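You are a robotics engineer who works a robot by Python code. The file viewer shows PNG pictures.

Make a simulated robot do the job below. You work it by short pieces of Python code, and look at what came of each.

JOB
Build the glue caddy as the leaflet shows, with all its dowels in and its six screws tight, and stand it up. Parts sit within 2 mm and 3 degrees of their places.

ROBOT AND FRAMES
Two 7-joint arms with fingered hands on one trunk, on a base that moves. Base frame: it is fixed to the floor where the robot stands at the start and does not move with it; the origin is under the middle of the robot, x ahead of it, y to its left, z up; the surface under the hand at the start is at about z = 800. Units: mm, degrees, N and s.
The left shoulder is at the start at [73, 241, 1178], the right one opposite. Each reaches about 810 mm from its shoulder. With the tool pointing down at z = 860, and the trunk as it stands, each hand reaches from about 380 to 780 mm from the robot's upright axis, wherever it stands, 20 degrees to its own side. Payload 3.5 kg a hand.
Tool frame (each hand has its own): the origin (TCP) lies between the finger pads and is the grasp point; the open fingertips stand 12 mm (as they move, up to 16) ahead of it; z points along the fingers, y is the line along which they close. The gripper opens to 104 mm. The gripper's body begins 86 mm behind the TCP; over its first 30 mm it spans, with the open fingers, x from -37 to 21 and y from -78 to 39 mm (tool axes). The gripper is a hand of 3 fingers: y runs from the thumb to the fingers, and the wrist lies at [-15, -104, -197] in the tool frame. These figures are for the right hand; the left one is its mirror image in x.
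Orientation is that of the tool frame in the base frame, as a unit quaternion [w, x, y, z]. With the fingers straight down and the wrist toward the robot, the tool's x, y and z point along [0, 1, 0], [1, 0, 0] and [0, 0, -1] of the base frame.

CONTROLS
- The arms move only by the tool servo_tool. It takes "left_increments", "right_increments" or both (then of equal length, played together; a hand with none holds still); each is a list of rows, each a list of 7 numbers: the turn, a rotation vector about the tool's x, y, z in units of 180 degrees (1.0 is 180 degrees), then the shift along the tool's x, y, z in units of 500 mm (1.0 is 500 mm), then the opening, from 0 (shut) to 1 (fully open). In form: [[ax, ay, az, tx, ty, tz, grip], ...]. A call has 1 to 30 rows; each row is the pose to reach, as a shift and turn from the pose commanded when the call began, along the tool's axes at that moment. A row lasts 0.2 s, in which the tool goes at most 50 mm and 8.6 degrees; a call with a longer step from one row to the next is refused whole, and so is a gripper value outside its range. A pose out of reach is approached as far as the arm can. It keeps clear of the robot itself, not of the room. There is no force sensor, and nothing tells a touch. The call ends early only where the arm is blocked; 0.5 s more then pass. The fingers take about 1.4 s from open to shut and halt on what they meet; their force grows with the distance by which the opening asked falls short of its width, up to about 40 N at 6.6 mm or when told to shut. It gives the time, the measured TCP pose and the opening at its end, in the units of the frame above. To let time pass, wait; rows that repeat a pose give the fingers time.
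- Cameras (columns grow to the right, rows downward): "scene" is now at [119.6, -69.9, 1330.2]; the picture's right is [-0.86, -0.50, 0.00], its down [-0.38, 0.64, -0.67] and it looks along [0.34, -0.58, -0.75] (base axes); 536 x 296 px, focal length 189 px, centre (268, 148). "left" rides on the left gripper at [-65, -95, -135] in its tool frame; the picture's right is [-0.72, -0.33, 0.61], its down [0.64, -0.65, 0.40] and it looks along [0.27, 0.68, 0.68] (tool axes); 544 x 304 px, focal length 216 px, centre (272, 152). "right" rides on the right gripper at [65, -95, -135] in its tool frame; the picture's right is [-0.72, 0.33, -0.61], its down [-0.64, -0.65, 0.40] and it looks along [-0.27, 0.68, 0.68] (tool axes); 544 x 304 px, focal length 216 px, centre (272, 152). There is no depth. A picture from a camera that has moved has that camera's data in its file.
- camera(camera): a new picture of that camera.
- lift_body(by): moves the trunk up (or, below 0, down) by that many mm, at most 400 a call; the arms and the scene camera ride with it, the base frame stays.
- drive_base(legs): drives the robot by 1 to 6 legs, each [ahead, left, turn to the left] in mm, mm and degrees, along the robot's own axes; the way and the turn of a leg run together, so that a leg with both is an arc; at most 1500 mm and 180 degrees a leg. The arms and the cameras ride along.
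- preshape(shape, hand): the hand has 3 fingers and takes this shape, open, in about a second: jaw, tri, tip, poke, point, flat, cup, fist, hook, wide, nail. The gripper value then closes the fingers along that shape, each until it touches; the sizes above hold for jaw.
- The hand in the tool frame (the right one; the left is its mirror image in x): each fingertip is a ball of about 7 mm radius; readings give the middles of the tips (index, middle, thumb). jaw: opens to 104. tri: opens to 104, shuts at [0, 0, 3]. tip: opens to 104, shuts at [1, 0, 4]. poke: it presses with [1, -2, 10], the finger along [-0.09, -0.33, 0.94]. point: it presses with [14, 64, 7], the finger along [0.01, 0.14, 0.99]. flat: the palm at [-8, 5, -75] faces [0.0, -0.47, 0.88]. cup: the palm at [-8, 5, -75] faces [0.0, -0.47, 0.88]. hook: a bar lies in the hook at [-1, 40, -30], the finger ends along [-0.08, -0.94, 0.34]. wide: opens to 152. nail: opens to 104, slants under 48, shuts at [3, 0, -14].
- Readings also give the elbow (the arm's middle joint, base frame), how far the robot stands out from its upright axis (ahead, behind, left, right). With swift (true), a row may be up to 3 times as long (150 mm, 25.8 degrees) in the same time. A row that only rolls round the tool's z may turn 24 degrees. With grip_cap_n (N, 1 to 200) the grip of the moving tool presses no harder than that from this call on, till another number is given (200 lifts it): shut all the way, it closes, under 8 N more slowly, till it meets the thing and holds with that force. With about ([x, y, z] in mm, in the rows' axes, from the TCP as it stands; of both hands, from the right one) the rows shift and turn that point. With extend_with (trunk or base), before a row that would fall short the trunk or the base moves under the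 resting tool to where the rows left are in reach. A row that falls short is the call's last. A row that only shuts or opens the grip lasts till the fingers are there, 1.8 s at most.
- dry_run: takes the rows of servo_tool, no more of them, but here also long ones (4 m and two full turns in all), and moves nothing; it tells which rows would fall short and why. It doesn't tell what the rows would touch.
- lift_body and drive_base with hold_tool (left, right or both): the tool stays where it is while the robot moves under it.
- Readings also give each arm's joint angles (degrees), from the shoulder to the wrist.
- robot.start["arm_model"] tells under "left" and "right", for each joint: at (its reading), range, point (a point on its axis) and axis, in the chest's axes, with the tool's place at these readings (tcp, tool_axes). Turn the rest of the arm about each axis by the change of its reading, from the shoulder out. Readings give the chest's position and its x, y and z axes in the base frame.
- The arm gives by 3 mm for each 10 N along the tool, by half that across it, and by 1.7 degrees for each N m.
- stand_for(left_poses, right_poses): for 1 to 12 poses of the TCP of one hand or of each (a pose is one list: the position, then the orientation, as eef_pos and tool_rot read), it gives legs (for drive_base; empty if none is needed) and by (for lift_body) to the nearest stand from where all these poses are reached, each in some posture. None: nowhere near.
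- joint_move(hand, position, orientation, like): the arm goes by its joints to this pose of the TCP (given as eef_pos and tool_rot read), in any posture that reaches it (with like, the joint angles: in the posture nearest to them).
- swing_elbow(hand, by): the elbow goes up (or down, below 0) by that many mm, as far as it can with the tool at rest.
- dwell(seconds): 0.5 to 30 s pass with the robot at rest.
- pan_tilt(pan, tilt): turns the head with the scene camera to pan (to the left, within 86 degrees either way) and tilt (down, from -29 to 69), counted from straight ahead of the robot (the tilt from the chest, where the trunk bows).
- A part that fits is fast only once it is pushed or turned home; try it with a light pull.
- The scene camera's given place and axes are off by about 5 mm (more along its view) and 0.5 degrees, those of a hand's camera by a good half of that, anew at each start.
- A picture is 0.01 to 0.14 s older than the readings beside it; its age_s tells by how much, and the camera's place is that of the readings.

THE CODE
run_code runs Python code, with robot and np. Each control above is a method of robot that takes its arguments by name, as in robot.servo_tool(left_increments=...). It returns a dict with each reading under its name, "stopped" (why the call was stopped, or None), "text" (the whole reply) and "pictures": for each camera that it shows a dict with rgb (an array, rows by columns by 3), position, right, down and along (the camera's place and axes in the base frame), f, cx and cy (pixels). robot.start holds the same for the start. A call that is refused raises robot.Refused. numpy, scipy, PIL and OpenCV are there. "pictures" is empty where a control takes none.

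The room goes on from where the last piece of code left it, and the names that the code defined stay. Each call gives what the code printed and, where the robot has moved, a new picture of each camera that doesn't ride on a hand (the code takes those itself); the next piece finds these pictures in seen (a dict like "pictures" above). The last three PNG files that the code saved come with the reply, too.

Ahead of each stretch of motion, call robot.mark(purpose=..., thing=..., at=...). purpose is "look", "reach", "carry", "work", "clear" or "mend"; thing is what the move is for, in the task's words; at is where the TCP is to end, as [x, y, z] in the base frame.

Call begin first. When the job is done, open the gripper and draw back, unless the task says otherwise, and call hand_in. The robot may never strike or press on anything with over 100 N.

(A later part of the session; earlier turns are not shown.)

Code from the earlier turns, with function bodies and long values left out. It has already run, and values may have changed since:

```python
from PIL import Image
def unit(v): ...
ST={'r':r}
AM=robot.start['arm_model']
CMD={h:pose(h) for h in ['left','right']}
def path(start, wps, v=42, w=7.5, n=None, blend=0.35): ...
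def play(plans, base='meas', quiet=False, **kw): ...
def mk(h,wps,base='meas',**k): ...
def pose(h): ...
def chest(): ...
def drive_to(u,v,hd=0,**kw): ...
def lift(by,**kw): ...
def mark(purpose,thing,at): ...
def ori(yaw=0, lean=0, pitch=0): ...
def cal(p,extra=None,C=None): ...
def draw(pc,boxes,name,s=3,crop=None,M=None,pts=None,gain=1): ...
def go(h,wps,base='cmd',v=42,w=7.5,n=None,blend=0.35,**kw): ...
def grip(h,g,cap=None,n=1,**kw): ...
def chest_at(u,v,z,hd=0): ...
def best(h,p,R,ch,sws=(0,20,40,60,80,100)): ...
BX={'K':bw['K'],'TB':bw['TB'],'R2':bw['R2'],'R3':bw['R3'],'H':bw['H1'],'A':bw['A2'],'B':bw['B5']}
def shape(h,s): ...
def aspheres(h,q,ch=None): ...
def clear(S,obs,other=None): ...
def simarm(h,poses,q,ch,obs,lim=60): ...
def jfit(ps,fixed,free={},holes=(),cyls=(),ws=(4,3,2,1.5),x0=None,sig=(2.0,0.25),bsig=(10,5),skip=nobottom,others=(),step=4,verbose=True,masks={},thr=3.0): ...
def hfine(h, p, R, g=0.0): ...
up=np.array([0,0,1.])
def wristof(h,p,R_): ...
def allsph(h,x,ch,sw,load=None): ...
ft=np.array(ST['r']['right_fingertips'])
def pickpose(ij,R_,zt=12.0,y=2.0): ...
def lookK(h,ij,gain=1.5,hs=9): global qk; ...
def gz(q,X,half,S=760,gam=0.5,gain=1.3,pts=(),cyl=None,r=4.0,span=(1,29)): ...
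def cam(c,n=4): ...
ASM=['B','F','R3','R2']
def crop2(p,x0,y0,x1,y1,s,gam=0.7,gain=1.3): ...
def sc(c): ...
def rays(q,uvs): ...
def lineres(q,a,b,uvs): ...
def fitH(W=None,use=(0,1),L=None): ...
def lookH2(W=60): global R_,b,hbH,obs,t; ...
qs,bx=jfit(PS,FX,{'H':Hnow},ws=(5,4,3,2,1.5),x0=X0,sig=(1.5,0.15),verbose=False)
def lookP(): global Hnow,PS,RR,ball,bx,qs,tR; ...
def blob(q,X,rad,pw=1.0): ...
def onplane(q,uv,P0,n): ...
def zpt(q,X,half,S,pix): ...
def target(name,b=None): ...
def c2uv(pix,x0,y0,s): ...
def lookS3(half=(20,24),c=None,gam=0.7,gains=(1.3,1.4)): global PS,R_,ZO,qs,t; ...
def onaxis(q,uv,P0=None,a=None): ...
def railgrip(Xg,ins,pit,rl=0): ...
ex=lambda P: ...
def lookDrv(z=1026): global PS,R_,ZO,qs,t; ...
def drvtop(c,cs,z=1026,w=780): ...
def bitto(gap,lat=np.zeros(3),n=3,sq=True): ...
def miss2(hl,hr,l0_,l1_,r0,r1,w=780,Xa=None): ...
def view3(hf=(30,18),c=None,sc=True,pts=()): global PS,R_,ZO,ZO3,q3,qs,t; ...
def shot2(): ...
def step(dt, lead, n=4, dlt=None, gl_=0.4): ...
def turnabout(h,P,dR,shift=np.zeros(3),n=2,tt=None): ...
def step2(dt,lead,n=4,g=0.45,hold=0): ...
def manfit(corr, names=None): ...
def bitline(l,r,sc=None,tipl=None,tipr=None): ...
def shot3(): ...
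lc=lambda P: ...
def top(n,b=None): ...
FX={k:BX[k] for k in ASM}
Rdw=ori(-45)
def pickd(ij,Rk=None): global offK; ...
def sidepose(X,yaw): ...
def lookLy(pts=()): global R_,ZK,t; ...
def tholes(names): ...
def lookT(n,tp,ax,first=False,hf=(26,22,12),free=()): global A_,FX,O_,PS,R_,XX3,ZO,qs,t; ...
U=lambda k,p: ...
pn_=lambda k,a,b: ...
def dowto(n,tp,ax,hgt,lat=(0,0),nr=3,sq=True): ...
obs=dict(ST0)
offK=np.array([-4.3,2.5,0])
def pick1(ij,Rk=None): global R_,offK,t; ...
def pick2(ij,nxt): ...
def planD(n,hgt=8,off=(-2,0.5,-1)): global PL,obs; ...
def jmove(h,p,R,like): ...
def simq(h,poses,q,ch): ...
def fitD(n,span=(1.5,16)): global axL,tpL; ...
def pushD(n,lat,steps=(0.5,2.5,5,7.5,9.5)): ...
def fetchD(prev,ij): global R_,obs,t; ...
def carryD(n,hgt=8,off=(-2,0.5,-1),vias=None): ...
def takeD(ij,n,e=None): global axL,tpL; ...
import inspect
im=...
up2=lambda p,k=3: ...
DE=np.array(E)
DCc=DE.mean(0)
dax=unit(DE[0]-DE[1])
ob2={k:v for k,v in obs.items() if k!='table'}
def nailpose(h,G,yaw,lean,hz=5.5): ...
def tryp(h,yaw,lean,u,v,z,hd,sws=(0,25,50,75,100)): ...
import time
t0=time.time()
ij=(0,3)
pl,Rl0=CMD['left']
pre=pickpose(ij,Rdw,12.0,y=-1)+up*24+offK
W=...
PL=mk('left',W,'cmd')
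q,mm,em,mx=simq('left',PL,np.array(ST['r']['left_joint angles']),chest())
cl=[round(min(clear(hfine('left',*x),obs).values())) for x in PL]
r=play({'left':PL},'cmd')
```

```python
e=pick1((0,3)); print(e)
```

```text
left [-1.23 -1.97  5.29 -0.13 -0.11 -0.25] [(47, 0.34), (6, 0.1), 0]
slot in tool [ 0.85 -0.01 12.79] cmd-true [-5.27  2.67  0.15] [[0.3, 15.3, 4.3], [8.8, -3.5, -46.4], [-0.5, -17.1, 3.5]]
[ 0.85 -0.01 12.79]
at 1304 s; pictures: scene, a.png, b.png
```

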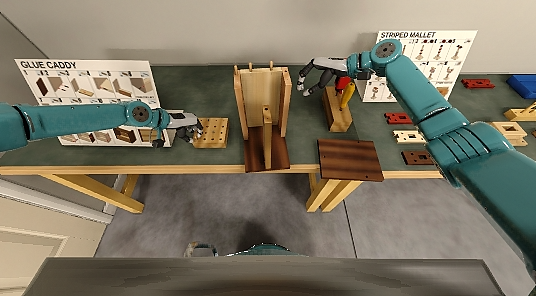

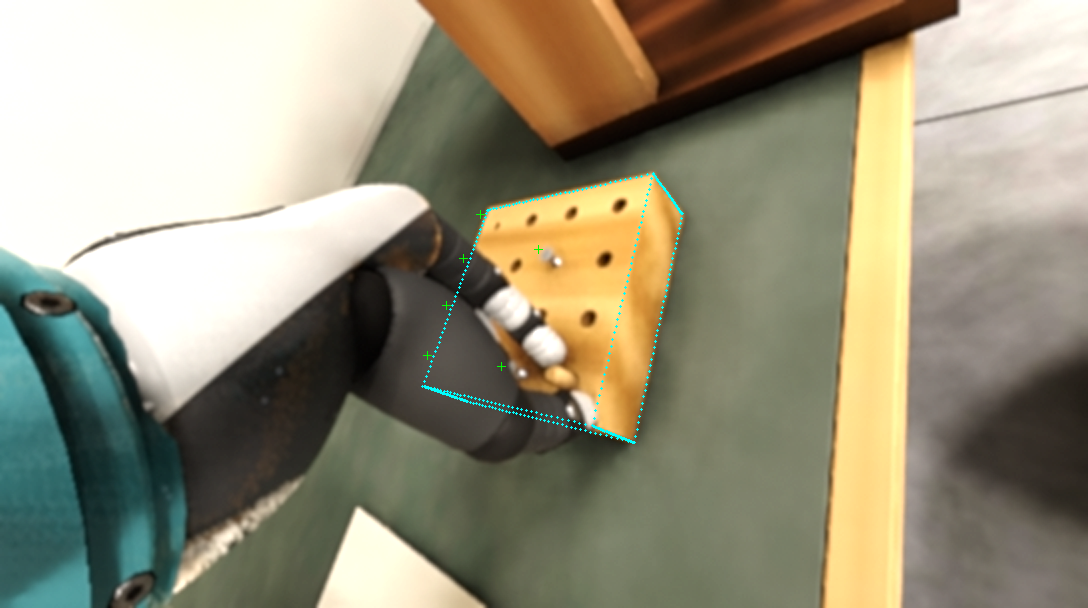

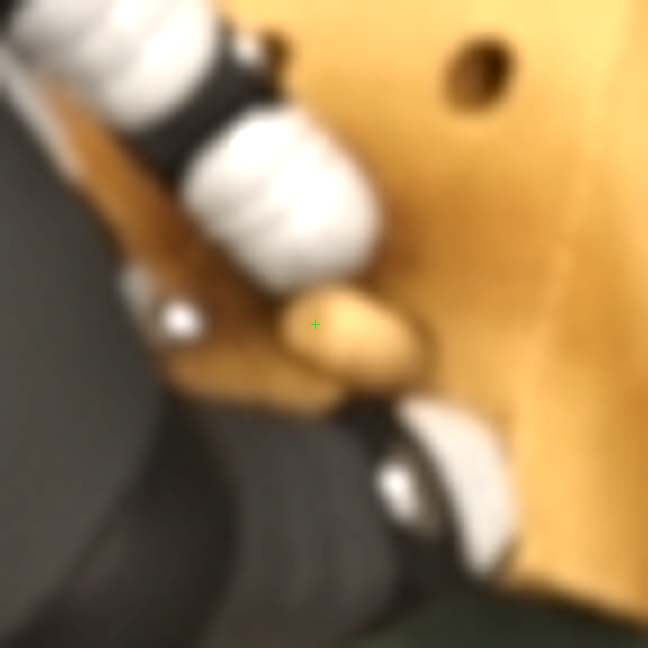

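```python
go('left',[(CMD['left'][0]+Rdw@[1.8,0.3,1.0],CMD['left'][1],0.17)],n=1,quiet=True)
t,R_=lookK('left',(0,3),hs=14)
```

```text
left [-1.9  -2.24  5.71 -0.1  -0.08 -0.19] [(50, 0.39), (4, 0.11), 0]
slot in tool [-1.06 -0.69 11.83] cmd-true [-5.62  2.86  0.11] [[0.3, 15.3, 4.3], [8.8, -3.5, -46.4], [-0.5, -17.1, 3.5]]
at 1305 s; pictures: scene, a.png, b.png
```

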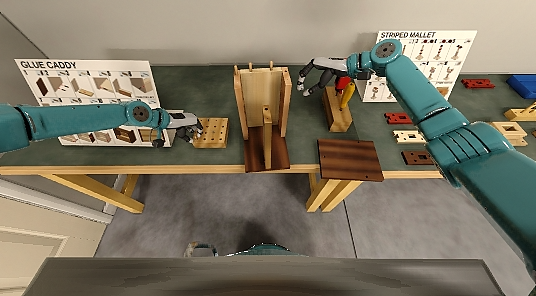

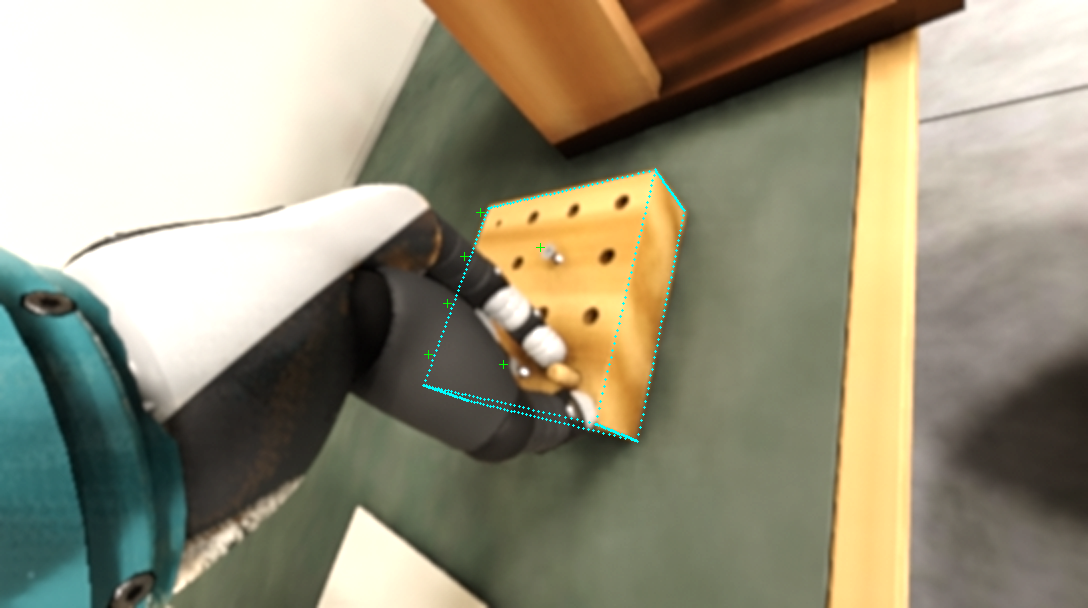

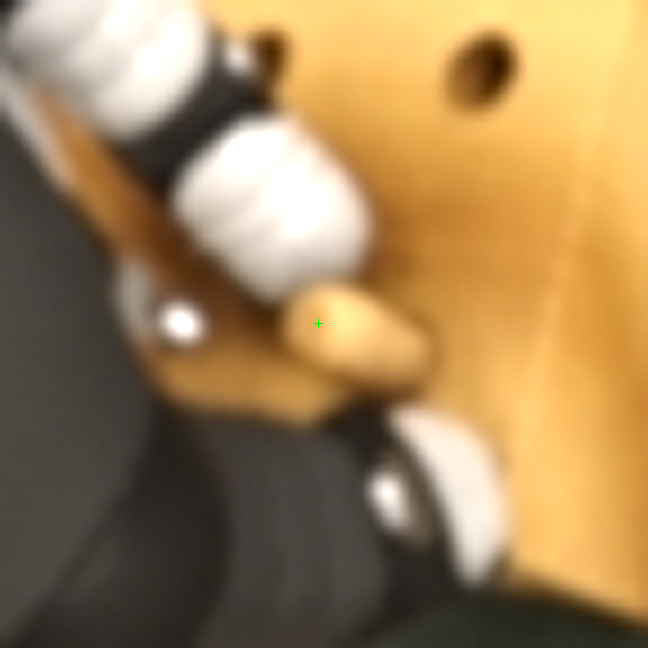

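```python
pick2((0,3),'h'); f=np.array(ST['r']['left_fingertips']); print(f[0,1]-f[2,1]); assert f[0,1]-f[2,1]>16.8
tpL=np.array([-0.8,-1.2,28.6]); axL=np.array([0,0,1.]); p0=CMD['left'][0]
carryD('h',hgt=6,off=(-1.2,0.5,-3.2),vias=[(np.array([p0[0]-15,-150,1030.]),Rdw,0.0),(np.array([425,-255,1130.]),Rdw,0.0)])
lookT('h',tpL,axL,hf=(30,30,14),free=['cR']); d=fitD('h')
```

```text
tips [[-0.7, 9.3, 3.9], [9.0, -2.9, -51.4], [0.2, -9.1, 3.2]]
3.5 [[-0.7, 9.3, 3.9], [9.3, -2.3, -56.9], [0.2, -9.1, 3.2]]
18.4
 n 12 err 0.0 jm 25 [ 117.   24. -115.  110.   76.  -41.   51.] sw 116 elbow [ 266.  -43. 1388.] {}
[23, 63, 104, 98, 82, 72, 74, 70, 67, 45, 15, -2]
left p [ 407.8  -381.57 1098.2 ] z [-0.  0. -1.] y [ 0.7  -0.71 -0.  ] open 3.5 cmd-meas [1.06 1.43 1.4 ] 0.25 q [119.4, 23.2, -117.2, 110.0, 76.7, -39.4, 51.9]
t 1310.8 stopped None
False
left [-0.5  -0.6   0.44  0.04 -0.28 -0.04] [(204, 0.31), 0, 0]
right [ 3.41  0.11 -1.31 -0.02 -0.02 -0.03] [(376, 0.24), (2, 0.09), 0]
scene [-1.02 -2.73 -1.44 -0.09  0.05  0.05] [(176, 0.22), 0, 0]
no slip: tip-hole [ 1.15 -0.37  1.48] axis [ 0. -0. -1.] cmd-true [-2.22  0.8   1.32] [[-0.9, 7.8, 4.3], [9.3, -2.3, -56.9], [0.2, -9.1, 3.2]]
tip [-1.3 -1.9 30.1] world ax [ 0.   -0.01 -1.  ] tip-hole [ 0.33 -0.27 -0.04] [18, 19]
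at 1311 s; pictures: scene, a.png
```

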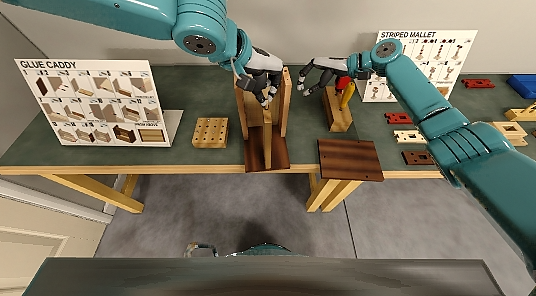

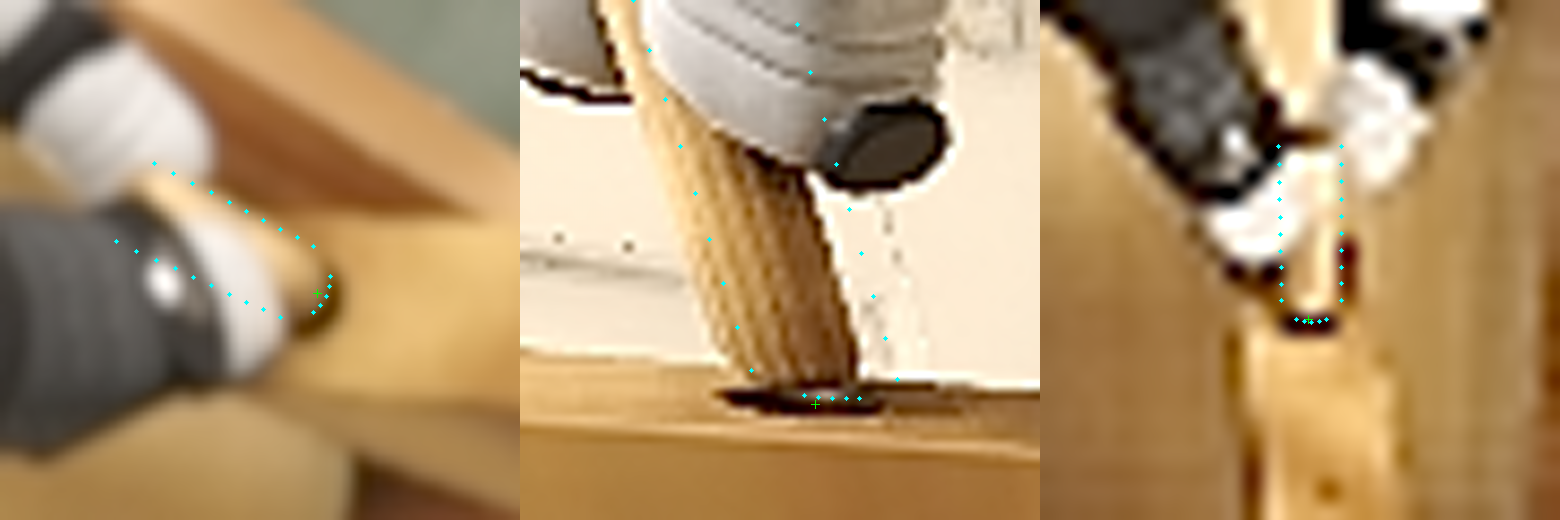

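```python
mark('work','dowel',CMD['left'][0]-up*7)
pc,Rc=CMD['left']; c0=pc+[-0.2,0.7,0]
play({'left':[(c0-up*d,Rc,0) for d in (0.5,2.5,4.5)]},'cmd',quiet=True)
lookT('h',tpL,axL,hf=(30,45,14),free=['cR'])
```

```text
left [-1.56 -0.91  1.3   0.07 -0.33  0.01] [(195, 0.3), 0, 0]
right [ 3.56  0.28 -1.32  0.01 -0.02 -0.05] [(375, 0.26), (2, 0.18), 0]
scene [-0.48 -2.64 -1.31 -0.09  0.02 -0.02] [(172, 0.22), 0, 0]
no slip: tip-hole [ 0.47  0.59 -1.22] axis [ 0.   -0.01 -1.  ] cmd-true [-2.53  0.62 -2.01] [[-0.9, 7.8, 4.3], [9.3, -2.3, -56.9], [0.2, -9.1, 3.2]]
at 1312 s; pictures: scene, a.png
```

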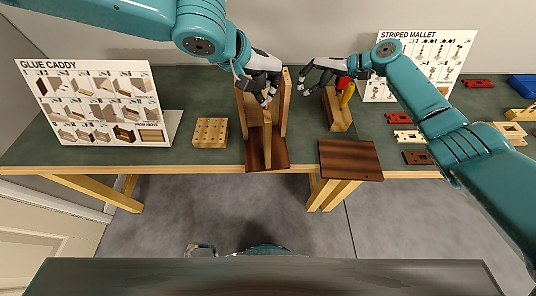

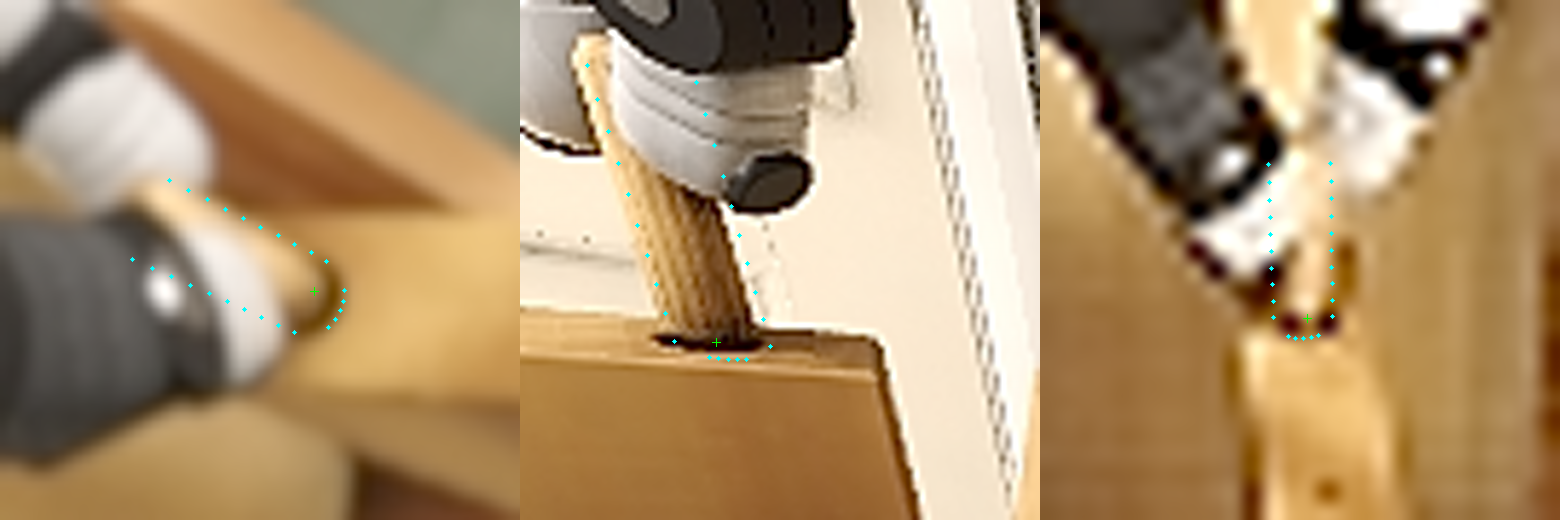

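```python
play({'left':[(c0-up*d,Rc,0) for d in (6.5,8.5)]},'cmd',quiet=True)
lookT('h',tpL,axL,hf=(30,45,14),free=['cR'])
X=top('h'); Image.fromarray(gz(qs[1],X+up*14,44,S=600,pts=[X,X+up*24,X+up*27,X+up*30],gam=0.9,gain=1.0)[0]).save('b.png')
```

```text
left [-1.64 -0.33  1.08  0.05 -0.32 -0.02] [(202, 0.27), 0, 0]
right [ 3.66  0.4  -1.2  -0.01 -0.03 -0.03] [(379, 0.24), (2, 0.17), 0]
scene [-0.53 -2.53 -1.83 -0.08  0.03 -0.  ] [(172, 0.2), 0, 0]
no slip: tip-hole [ 0.48  0.65 -4.58] axis [ 0.   -0.01 -1.  ] cmd-true [-2.54  0.57 -2.64] [[-0.9, 7.8, 4.3], [9.3, -2.3, -56.9], [0.2, -9.1, 3.2]]
at 1312 s; pictures: scene, a.png, b.png
```

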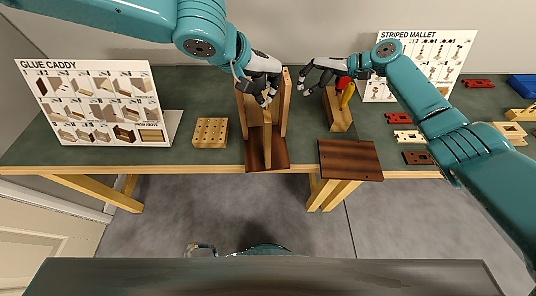

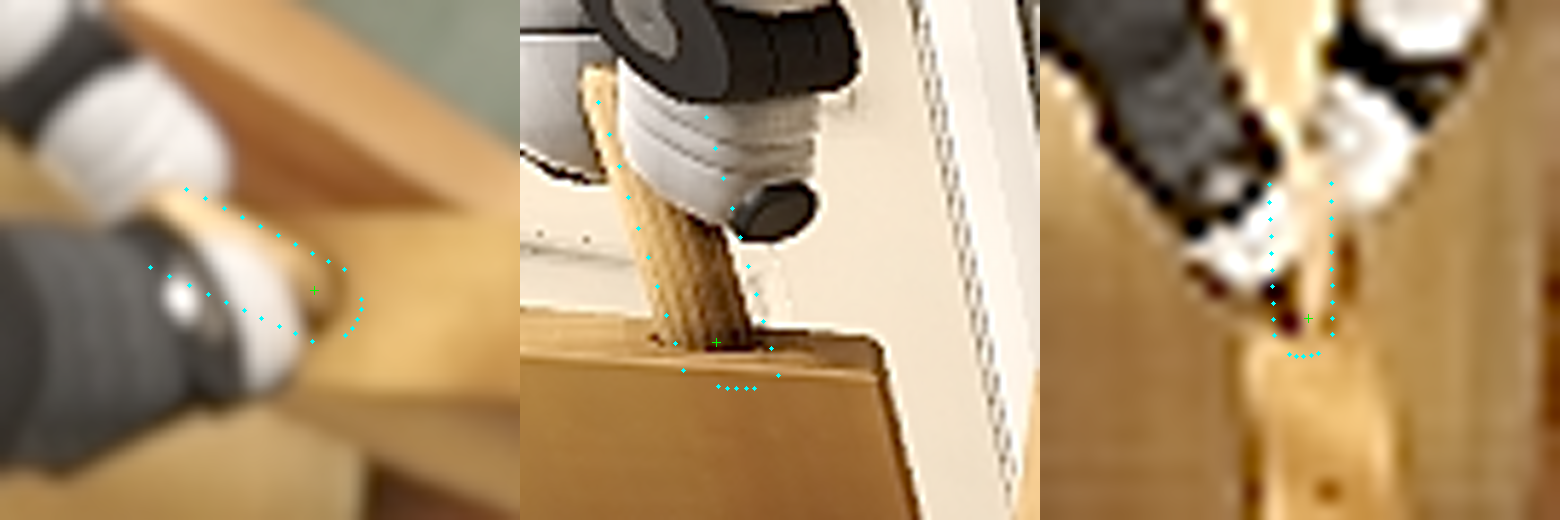

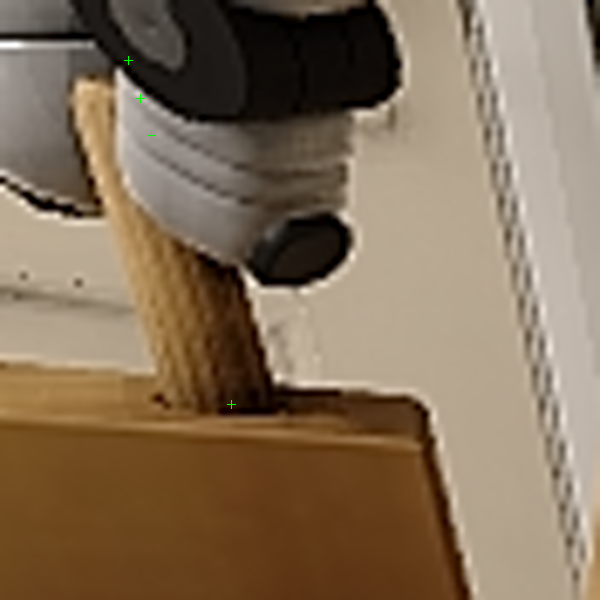

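```python
play({'left':[(c0-up*d,Rc,0) for d in (10.2,11.7)]},'cmd',quiet=True)
lookT('h',tpL,axL,hf=(30,45,14),free=['cR'])
X=top('h'); Image.fromarray(gz(qs[1],X+up*14,44,S=600,pts=[X,X+up*24,X+up*27,X+up*30],gam=0.9,gain=1.0)[0]).save('b.png')
```

```text
left [-2.05  0.32  0.36  0.01 -0.29 -0.01] [(199, 0.32), 0, 0]
right [ 3.52  0.29 -1.4   0.02 -0.01 -0.04] [(379, 0.24), (2, 0.12), 0]
scene [-0.84 -2.29 -2.2  -0.04  0.05  0.02] [(176, 0.26), 0, 0]
no slip: tip-hole [ 0.39  0.59 -6.34] axis [ 0.01 -0.01 -1.  ] cmd-true [-2.45  0.58 -4.09] [[-0.9, 7.8, 4.3], [9.3, -2.3, -56.9], [0.2, -9.1, 3.2]]
at 1313 s; pictures: scene, a.png, b.png
```

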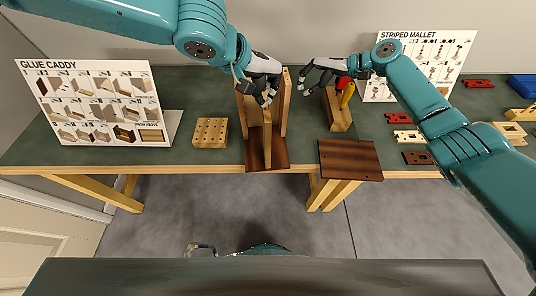

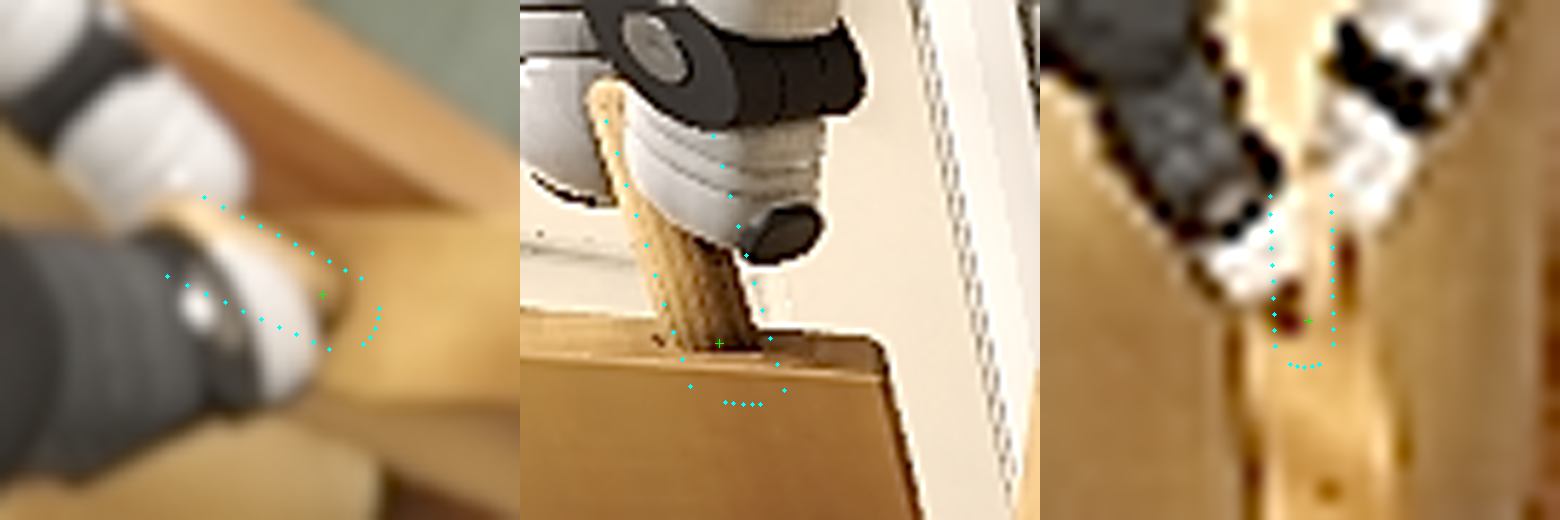

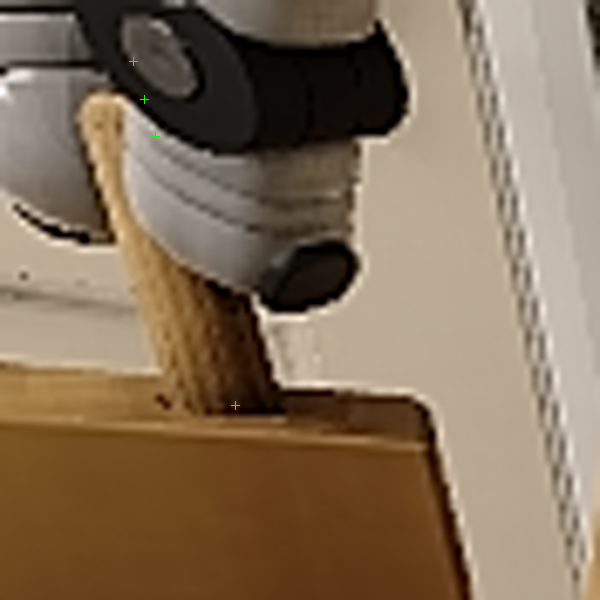

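```python
print(np.array(AM['right']['range']).T, ST['r']['right_joint angles'])
obs['dh']=(top('h')+up*14,np.eye(3),(9,9,28)); ob2={k:v for k,v in obs.items() if k!='table'}
def inspose(phi,hd,sgn=1,free=22):
    # dowel direction in tool
    a=np.array([sgn*np.cos(np.radians(phi)),0,sgn*np.sin(np.radians(phi))]); zt=np.array([0,0,1.]); b=unit(zt-a*(zt@a))
    hw=np.array([np.cos(np.radians(hd)),np.sin(np.radians(hd)),0])
    R=np.c_[-up,hw,np.cross(-up,hw)]@np.c_[a,b,np.cross(a,b)].T
    return top('cR')+up*(free-4)-R@[2.6,-1,-12],R
for ch,nm in ((chest(),'now'),(chest_at(70,-320,1286,0),'near')):
 for sgn in (1,-1):
  for phi in (0,30):
    for hd in ((-10,15,40) if sgn>0 else (50,75,100)):
        p,R=inspose(phi,hd,sgn); b=best('right',p,R,ch,sws=(20,60,100))
        c=clear(hfine('right',p-R[:,2]*15,R,0.05),ob2); k=min(c,key=c.get)
        print(nm,sgn,phi,hd,round(c[k]),k,[(x[0],x[1],x[2].astype(int).tolist()) for x in b[:2]])
```

```text
[[ -66.  -23. -147.    2. -164. -115. -172.]
 [ 170.  147.  147.  144.  164.  115.  172.]] [57.3, 24.2, -38.8, 57.0, 97.7, -63.5, -32.0]
now 1 0 -10 5 R3 [(45, 60, [50, 27, -66, 99, -30, -35, -9]), (37, 100, [83, 28, -110, 99, -34, -52, 29])]
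now 1 0 15 5 R3 [(54, 60, [48, 32, -57, 90, -66, 8, 29]), (42, 100, [81, 37, -105, 90, 92, 23, -102])]
now 1 0 40 1 R3 [(51, 60, [57, 28, -55, 65, -34, 49, -2]), (46, 100, [80, 32, -101, 65, 19, 46, -32])]
now 1 30 -10 5 R3 [(45, 60, [60, 27, -61, 99, 23, -48, -31]), (42, 100, [93, 30, -105, 99, 15, -37, 13])]
now 1 30 15 5 R3 [(54, 60, [61, 31, -56, 89, 75, -38, -86]), (54, 60, [61, 31, -56, 89, -105, 38, 94])]
now 1 30 40 5 R3 [(48, 60, [68, 25, -57, 65, -64, 59, 45]), (45, 100, [90, 29, -102, 65, -17, 44, 24])]
now -1 0 50 0 R3 [(31, 20, [25, 8, -31, 94, -32, -26, 137]), (24, 60, [47, 27, -67, 94, 140, 45, -1])]
now -1 0 75 0 R3 [(42, 100, [76, 35, -105, 85, 111, 30, 60]), (42, 100, [76, 35, -105, 85, -69, -30, -120])]
now -1 0 100 0 R3 [(34, 100, [76, 28, -101, 57, 31, 40, 138]), (33, 20, [45, 10, -17, 57, 105, -55, 5])]
now -1 30 50 -15 R3 [(39, 60, [46, 16, -72, 69, 94, 56, 57]), (39, 60, [46, 16, -72, 69, -86, -56, -123])]
now -1 30 75 -3 R3 [(43, 60, [46, 20, -64, 62, 53, 39, 103]), (41, 100, [67, 21, -106, 62, 93, 60, 95])]
now -1 30 100 -7 R3 [(28, 100, [65, 12, -102, 30, 52, 67, 143]), (28, 100, [65, 12, -102, 30, -128, -67, -37])]
near 1 0 -10 5 R3 [(17, 20, [5, 18, -24, 127, 5, -30, -78]), (16, 60, [31, 44, -58, 128, -34, -41, -14])]
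near 1 0 15 5 R3 [(25, 20, [8, 17, -7, 119, 77, -45, -138]), (25, 20, [8, 17, -7, 119, -103, 45, 42])]
near 1 0 40 1 R3 [(44, 60, [32, 46, -36, 100, -44, 45, 8]), (44, 100, [76, 57, -99, 100, 18, 37, -40])]
near 1 30 -10 5 R3 [(14, 20, [21, 15, -20, 130, 22, -71, -66]), (14, 60, [44, 44, -52, 130, 19, -57, -27])]
near 1 30 15 5 R3 [(23, 20, [24, 17, -9, 121, 59, -74, -95]), (23, 20, [24, 17, -9, 121, -121, 74, 85])]
near 1 30 40 5 R3 [(42, 60, [48, 46, -42, 102, -71, 57, 58]), (42, 60, [48, 46, -42, 102, 109, -57, -122])]
near -1 0 50 0 R3 [(22, 20, [2, 18, -23, 122, -25, -28, 128]), (22, 60, [27, 44, -58, 122, 134, 50, -5])]
near -1 0 75 0 R3 [(31, 20, [6, 16, -7, 113, 69, -32, 43]), (31, 20, [6, 16, -7, 113, -111, 32, -137])]
near -1 0 100 0 R3 [(49, 100, [70, 54, -97, 94, 35, 32, 123]), (40, 20, [20, 17, -3, 94, 98, -60, 20])]
near -1 30 50 -15 R3 [(43, 60, [30, 35, -68, 101, 92, 60, 47]), (39, 60, [30, 35, -68, 101, -88, -60, -133])]
near -1 30 75 -3 R3 [(48, 60, [24, 38, -52, 96, 54, 35, 93]), (42, 100, [61, 44, -105, 96, 89, 64, 80])]
near -1 30 100 -7 R3 [(49, 100, [60, 43, -98, 80, 53, 59, 122]), (37, 100, [60, 43, -98, 80, -127, -59, -58])]
at 1313 s; pictures: none, as the robot has not moved
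```

```python
Rn=ori(48,28); Gd=DCc-dax*7.5
def npose(G,R,hz=7.0): return np.array([G[0],G[1],800.2+hz])-R@[2.6,-1,-14.5]
pn=npose(Gd,Rn); print(pn)
dB=np.array([70+48.2,-320+382.4,0]); zc=1165; ch0=chest(); chA=chest_at(70,-320,1286,0); chB=chest_at(70,-320,zc,0)
pS=np.array([548,-535,1040.])
PR=mk('right',[(pS,Rn,0.1)],'cmd'); qR=simarm('right',PR,np.array(ST['r']['right_joint angles']),ch0,obs)
print([round(min(clear(hfine('right',*x),obs).values())) for x in PR])
for f in (0.25,0.5,0.75,1):
    c=clear(np.vstack([hfine('right',pS+dB*f,Rn,0.1),aspheres('right',qR,ch0)+np.r_[dB*f,0]]),obs); print(f,{k:round(v) for k,v in c.items() if v<60})
p1=pS+dB; print('open',{k:round(v) for k,v in clear(hfine('right',p1,Rn,1),obs).items() if v<60})
for z in (1250,1210,zc):
    qR=simarm('right',[(p1-up*(1286-z),Rn,0.3)],qR,chest_at(70,-320,z,0),obs)
p2=p1-up*(1286-zc)
PR2=path((p2,Rn,0.3),[(pn+[6,-6,45],Rn,0.24),(pn+up*18,Rn,0.22),(pn,Rn,0.22)]); qR2=simarm('right',PR2,qR,chB,ob2)
print([round(min(clear(hfine('right',x[0]-x[1][:,2]*15,x[1],x[2]),ob2).values())) for x in PR2])
pLw=np.array([415,-255,1165.]); PL=mk('left',[(CMD['left'][0]+up*38,Rdw,0.2),(pLw,Rdw,0.2)],'cmd'); qL=simarm('left',PL,np.array(ST['r']['left_joint angles']),ch0,obs)
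for z in (1286,1210,zc):
    qL=simarm('left',[(pLw+dB-up*(1286-z),Rdw,0.3)],qL,chest_at(70,-320,z,0),obs,lim=90)
```

```text
[ 661.39 -396.72  793.18]
 n 4 err 0.0 jm 35 [ 74.  19. -47.  38.  93. -80. -31.] sw 50 elbow [ 278. -705. 1201.] {}
[36, 48, 59, 64]
0.25 {'R3': 52}
0.5 {'R3': 46}
0.75 {'R3': 57}
1 {}
open {}
 n 1 err 0.0 jm 35 [ 74.  22. -46.  44.  93. -80. -28.] sw 51 elbow [ 397. -654. 1157.] {}
 n 1 err 0.0 jm 35 [ 73.  24. -46.  50.  92. -80. -25.] sw 51 elbow [ 400. -666. 1108.] {'red': (49, 0)}
 n 1 err 0.0 jm 36 [ 72.  27. -45.  57.  92. -79. -22.] sw 52 elbow [ 403. -679. 1053.] {'yellow': (20, 0), 'red': (9, 0)}
 n 5 err 0.0 jm 37 [ 65.  14. -49.  43.  88. -66. -32.] sw 49 elbow [ 403. -613. 1009.] {'yellow': (3, 1), 'red': (1, 0), 'B': (55, 4), 'F': (29, 3), 'R3': (13, 4)}
[12, 8, 26, 20, 19]
 n 6 err 0.0 jm 29 [ 127.   47. -115.  115.   96.  -46.   23.] sw 108 elbow [ 196.   60. 1395.] {'H': (44, 0), 'dh': (21, 0)}
 n 1 err 0.0 jm 30 [ 127.   47. -115.  114.   96.  -46.   23.] sw 108 elbow [ 313.  121. 1395.] {}
 n 1 err 0.0 jm 26 [ 131.   48. -114.  118.   94.  -47.   26.] sw 107 elbow [ 324.  129. 1317.] {}
 n 1 err 0.0 jm 22 [ 133.   50. -113.  122.   93.  -48.   28.] sw 106 elbow [ 332.  134. 1270.] {}
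at 1313 s; pictures: none, as the robot has not moved
```

```python
mark('clear','dowel',pLw)
grip('left',0.2,quiet=True)
pLw=np.array([440,-262,1175.]); pS=np.array([546,-528,1045.])
PL=mk('left',[(CMD['left'][0]+up*40,Rdw,0.2),(pLw,Rdw,0.2)],'cmd'); n=len(PL); PR=mk('right',[(pS,Rn,0.1)],'cmd',n=n)
print(n,len(PR),[round(min(clear(hfine('left',*x),obs).values())) for x in PL])
r=play({'left':PL,'right':PR},'cmd'); print('short' in r['text'])
ps_=cam('scene',6); Image.fromarray(crop2(ps_,170,20,400,200,6,0.8,1.1)).save('a.png')
```

```text
tips [[-0.1, 18.4, 4.6], [8.8, -2.9, -48.6], [-0.1, -17.7, 2.6]]
6 6 [7, 26, 44, 73, 96, 102]
left p [ 440.22 -260.54 1176.1 ] z [-0. -0. -1.] y [ 0.71 -0.71  0.  ] open 19.7 cmd-meas [-0.22 -1.46 -1.1 ] 0.18 q [125.1, 43.3, -113.6, 107.2, 100.4, -46.7, 17.5]
right p [ 546.27 -527.55 1046.6 ] z [-0.35  0.31 -0.88] y [ 0.67  0.75 -0.  ] open 8.2 cmd-meas [-0.27 -0.45 -1.6 ] 0.36 q [74.2, 18.7, -46.7, 37.8, 92.4, -80.3, -30.7]
t 1316.3 stopped None
False
at 1316 s; pictures: scene, a.png
```

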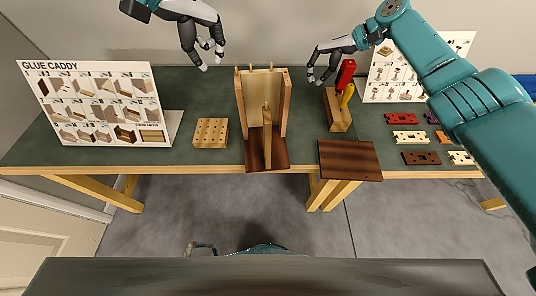

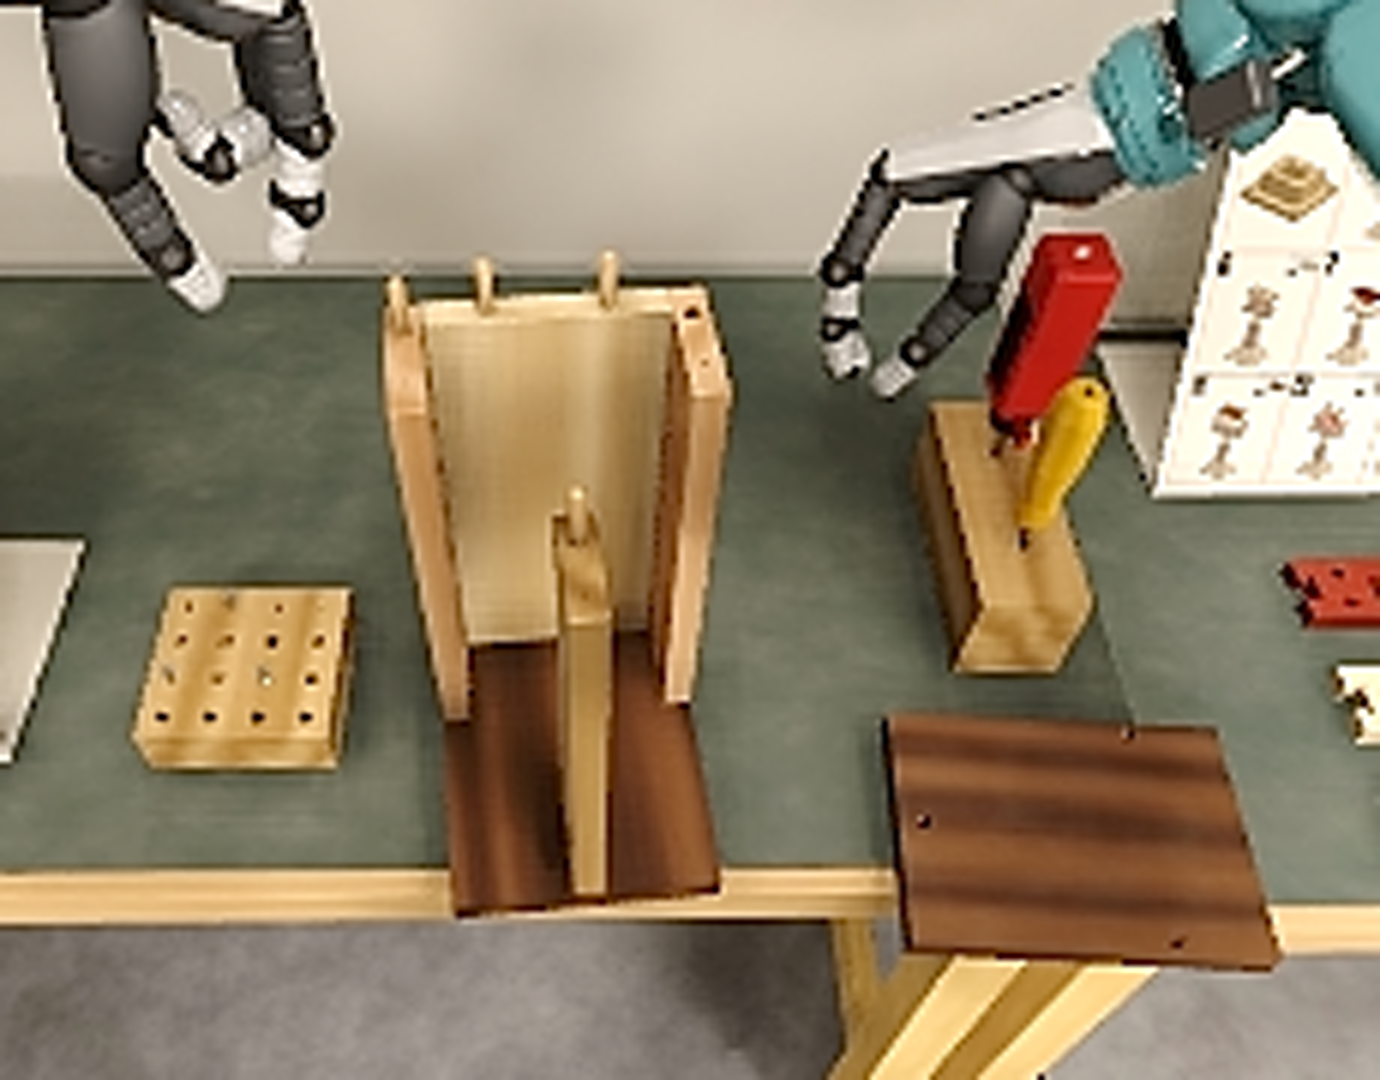

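```python
mark('mend','fallen dowel',pn)
r=drive_to(70,-320,0)
assert r['stopped'] is None
shape('right','nail')
print(pose('right')[0],pose('left')[0],chest()[0])
pr_=cam('right',6); qr=cal(pr_,XX3[1]); draw(qr,{k:BX[k] for k in ASM},'a.png',3,pts=list(DE),gain=1.2);
```

```text
base T (array([  74.24, -321.44,    0.  ]), 0.3000000000000007) stopped None
nail 93.5 [[0.3, 57.9, 1.8], [-8.3, -3.8, -45.6], [-1.2, -58.0, 1.8]]
[ 665.48 -460.56 1046.5 ] [ 557.9  -196.74 1175.4 ] [  94.62 -319.4  1289.3 ]
at 1320 s; pictures: scene, a.png
```

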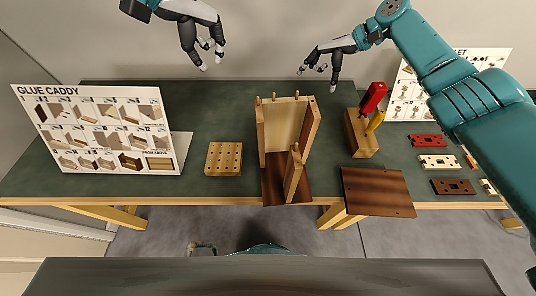

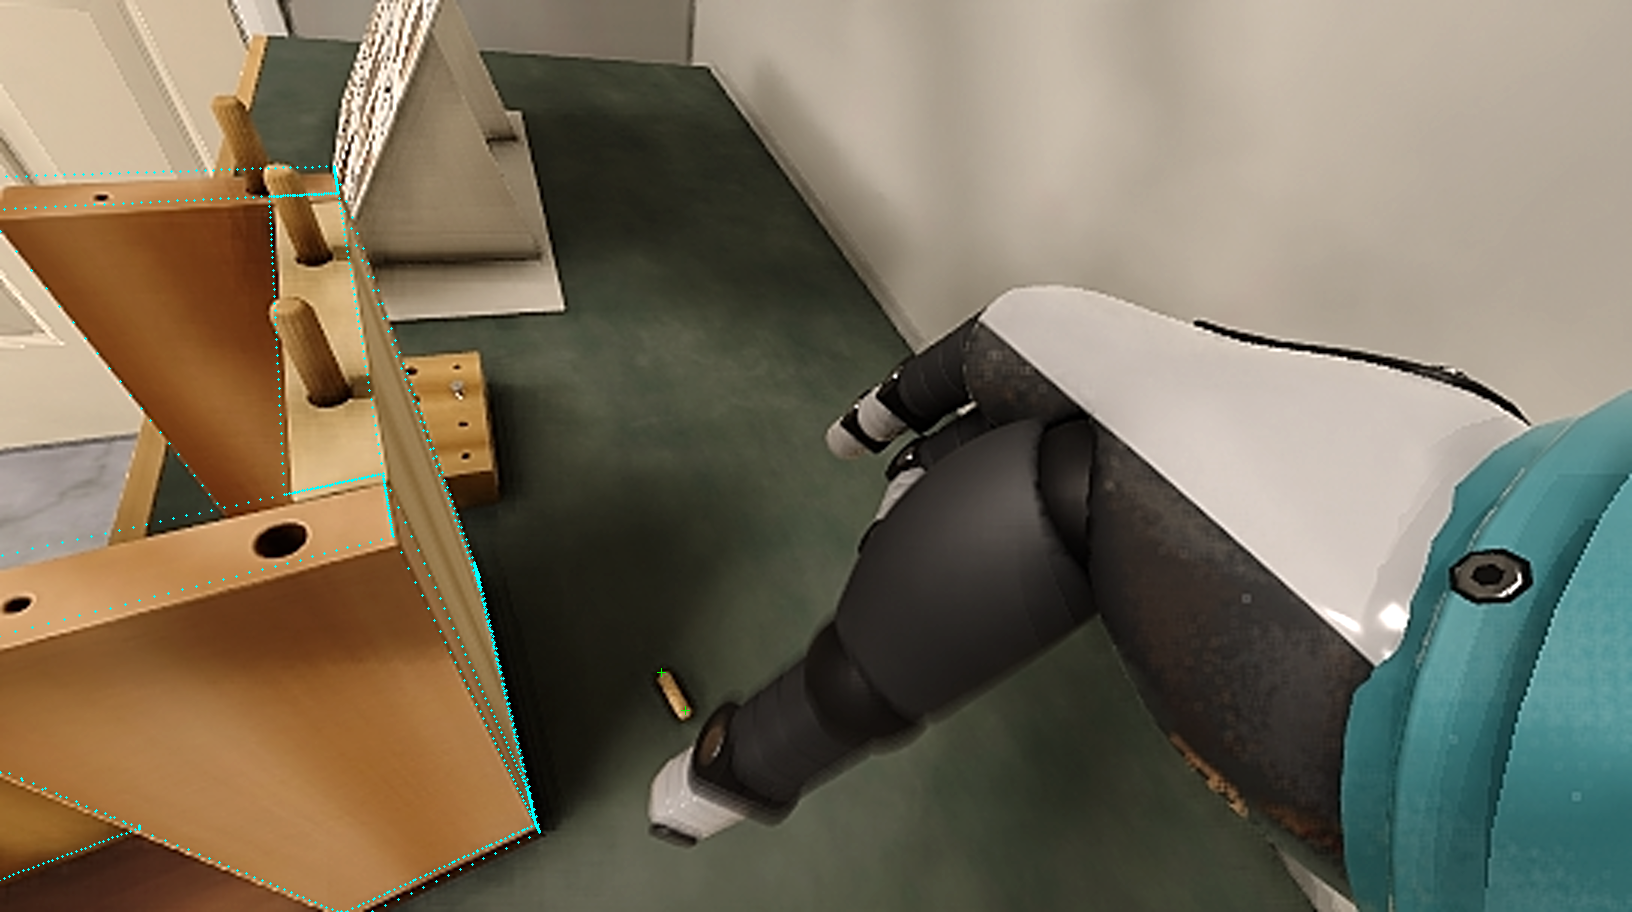

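```python
p1=np.array([670,-408,1040.]); PR=mk('right',[(p1,Rn,0.3)],'cmd',n=3)
q=simarm('right',PR,np.array(ST['r']['right_joint angles']),chest(),obs)
for z in (1250,1210,1165): q=simarm('right',[(p1-up*(1289-z),Rn,0.3)],q,chest_at(74,-321.4,z,0),obs)
q=simarm('right',path((p1-up*124,Rn,0.3),[(pn+[3,-3,28],Rn,0.24),(pn,Rn,0.24)]),q,chest_at(74,-321.4,1165,0),ob2)
```

```text
n 3 err 0.0 jm 34 [ 74.  13. -48.  36.  91. -76. -28.] sw 49 elbow [ 403. -606. 1205.] {'R3': (57, 1)}
 n 1 err 0.0 jm 39 [ 73.  16. -48.  46.  90. -76. -22.] sw 50 elbow [ 408. -625. 1151.] {}
 n 1 err 0.0 jm 40 [ 73.  18. -48.  52.  89. -75. -19.] sw 50 elbow [ 412. -637. 1102.] {'F': (57, 0), 'R3': (44, 0)}
 n 1 err 0.0 jm 40 [ 73.  21. -48.  59.  89. -75. -16.] sw 51 elbow [ 417. -650. 1048.] {'yellow': (29, 0), 'red': (38, 0), 'F': (43, 0), 'R3': (27, 0)}
 n 4 err 0.0 jm 38 [ 64.  15. -49.  45.  88. -66. -30.] sw 50 elbow [ 404. -619. 1005.] {'yellow': (13, 1), 'red': (29, 1), 'B': (55, 3), 'F': (29, 3), 'R3': (13, 3)}
at 1320 s; pictures: none, as the robot has not moved
```

```python
r=play({'right':PR},'cmd'); print('short' in r['text'])
lift(-115)
print(pose('right')[0],ST['r']['right_joint angles'],ST['r']['right_fingertips'])
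pr_=cam('right',6); qr=cal(pr_,XX3[1]); draw(qr,{k:BX[k] for k in ASM},'a.png',2,pts=list(DE),gain=1.2);
q=simarm('right',path(CMD['right']+(0.3,),[(pn+[3,-3,28],Rn,0.24),(pn,Rn,0.24)]),np.array(ST['r']['right_joint angles']),chest(),ob2)
```

```text
right p [ 669.55 -405.39 1039.1 ] z [-0.35  0.31 -0.88] y [ 0.67  0.74 -0.  ] open 42.5 cmd-meas [ 0.45 -2.61  0.9 ] 0.3 q [74.0, 12.8, -47.4, 36.8, 89.7, -76.2, -27.1]
t 1322.6 stopped None
False
chest [ 126.1  -319.84 1175.  ] pitch 8.9 [-268.0, 486.0] stopped None
[ 669.06 -407.95  926.7 ] [66.5, 12.0, -25.5, 56.0, 69.5, -86.2, -19.0] [[1.5, 22.9, -14.0], [-8.6, -3.4, -46.7], [0.6, -24.2, -15.2]]
 n 5 err 0.0 jm 30 [ 60.   7. -26.  40.  69. -73. -36.] sw 27 elbow [ 396. -585. 1002.] {'yellow': (30, 1), 'red': (33, 1), 'B': (55, 4), 'F': (29, 4), 'R3': (13, 4)}
at 1325 s; pictures: scene, a.png
```

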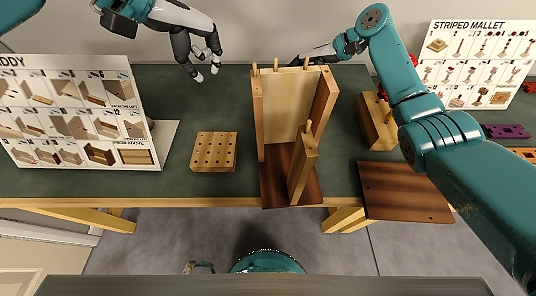

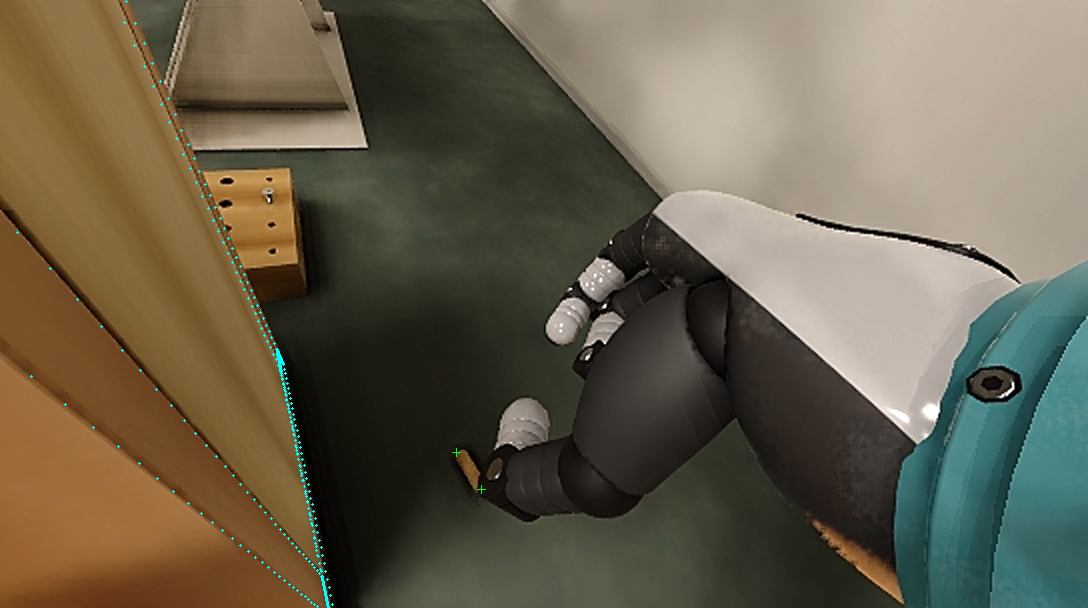

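```python
r=go('right',[(pn+[4,-4,60],Rn,0.24),(pn+[1,-1,14],Rn,0.2)],n=6)
pr_=cam('right',10); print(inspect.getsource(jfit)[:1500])
qs1,_=jfit([pr_],FX,{},holes=[],ws=(5,3,2,1.5),x0=[XX3[1]],sig=(2,0.15),verbose=True); qr=qs1[0]; t,R_=qr['tcp']
ft=np.array(ST['r']['right_fingertips']); print(t,CMD['right'][0]-t,ft)
draw(qr,{k:BX[k] for k in ASM},'a.png',2,pts=list(DE),gain=1.2)
im,zo=gz(qr,DCc,30,S=720,gam=0.7,gain=1.2,pts=list(DE)+[t+R_@f for f in ft[[0,2]]]); Image.fromarray(im).save('b.png')
```

```text
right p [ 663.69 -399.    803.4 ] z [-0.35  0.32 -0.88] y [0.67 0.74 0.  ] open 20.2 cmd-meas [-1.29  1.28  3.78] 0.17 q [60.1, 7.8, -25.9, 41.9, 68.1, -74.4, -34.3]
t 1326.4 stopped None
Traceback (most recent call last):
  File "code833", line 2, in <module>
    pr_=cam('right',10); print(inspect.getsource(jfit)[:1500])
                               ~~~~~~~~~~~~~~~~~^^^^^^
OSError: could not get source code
at 1326 s; pictures: scene
```

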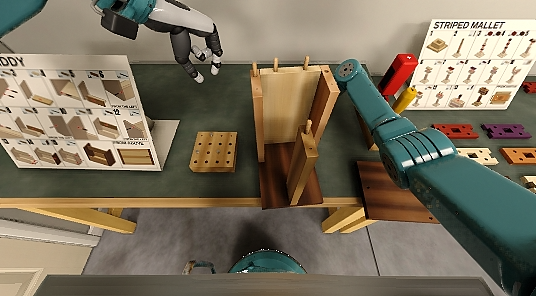

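```python
qs1,_=jfit([pr_],FX,{},holes=[],ws=(5,3,2,1.5),x0=[XX3[1]],sig=(2,0.15),verbose=True); qr=qs1[0]; t,R_=qr['tcp']
ft=np.array(ST['r']['right_fingertips']); print(t,CMD['right'][0]-t,ft)
draw(qr,{k:BX[k] for k in ASM},'a.png',2,pts=list(DE),gain=1.2)
im,zo=gz(qr,DCc,30,S=720,gam=0.7,gain=1.2,pts=list(DE)+[t+R_@f for f in ft[[0,2]]]); Image.fromarray(im).save('b.png')
```

```text
right [ 1.42  1.52 -0.31  0.12  0.01 -0.03] [(208, 0.07), 0, 0]
[ 664.29 -398.76  803.67] [-1.9   1.04  3.5 ] [[  2.4  16.6 -14. ]
 [ -9.7  -4.1 -47.9]
 [  2.1 -18.  -15.3]]
at 1326 s; pictures: a.png, b.png
```

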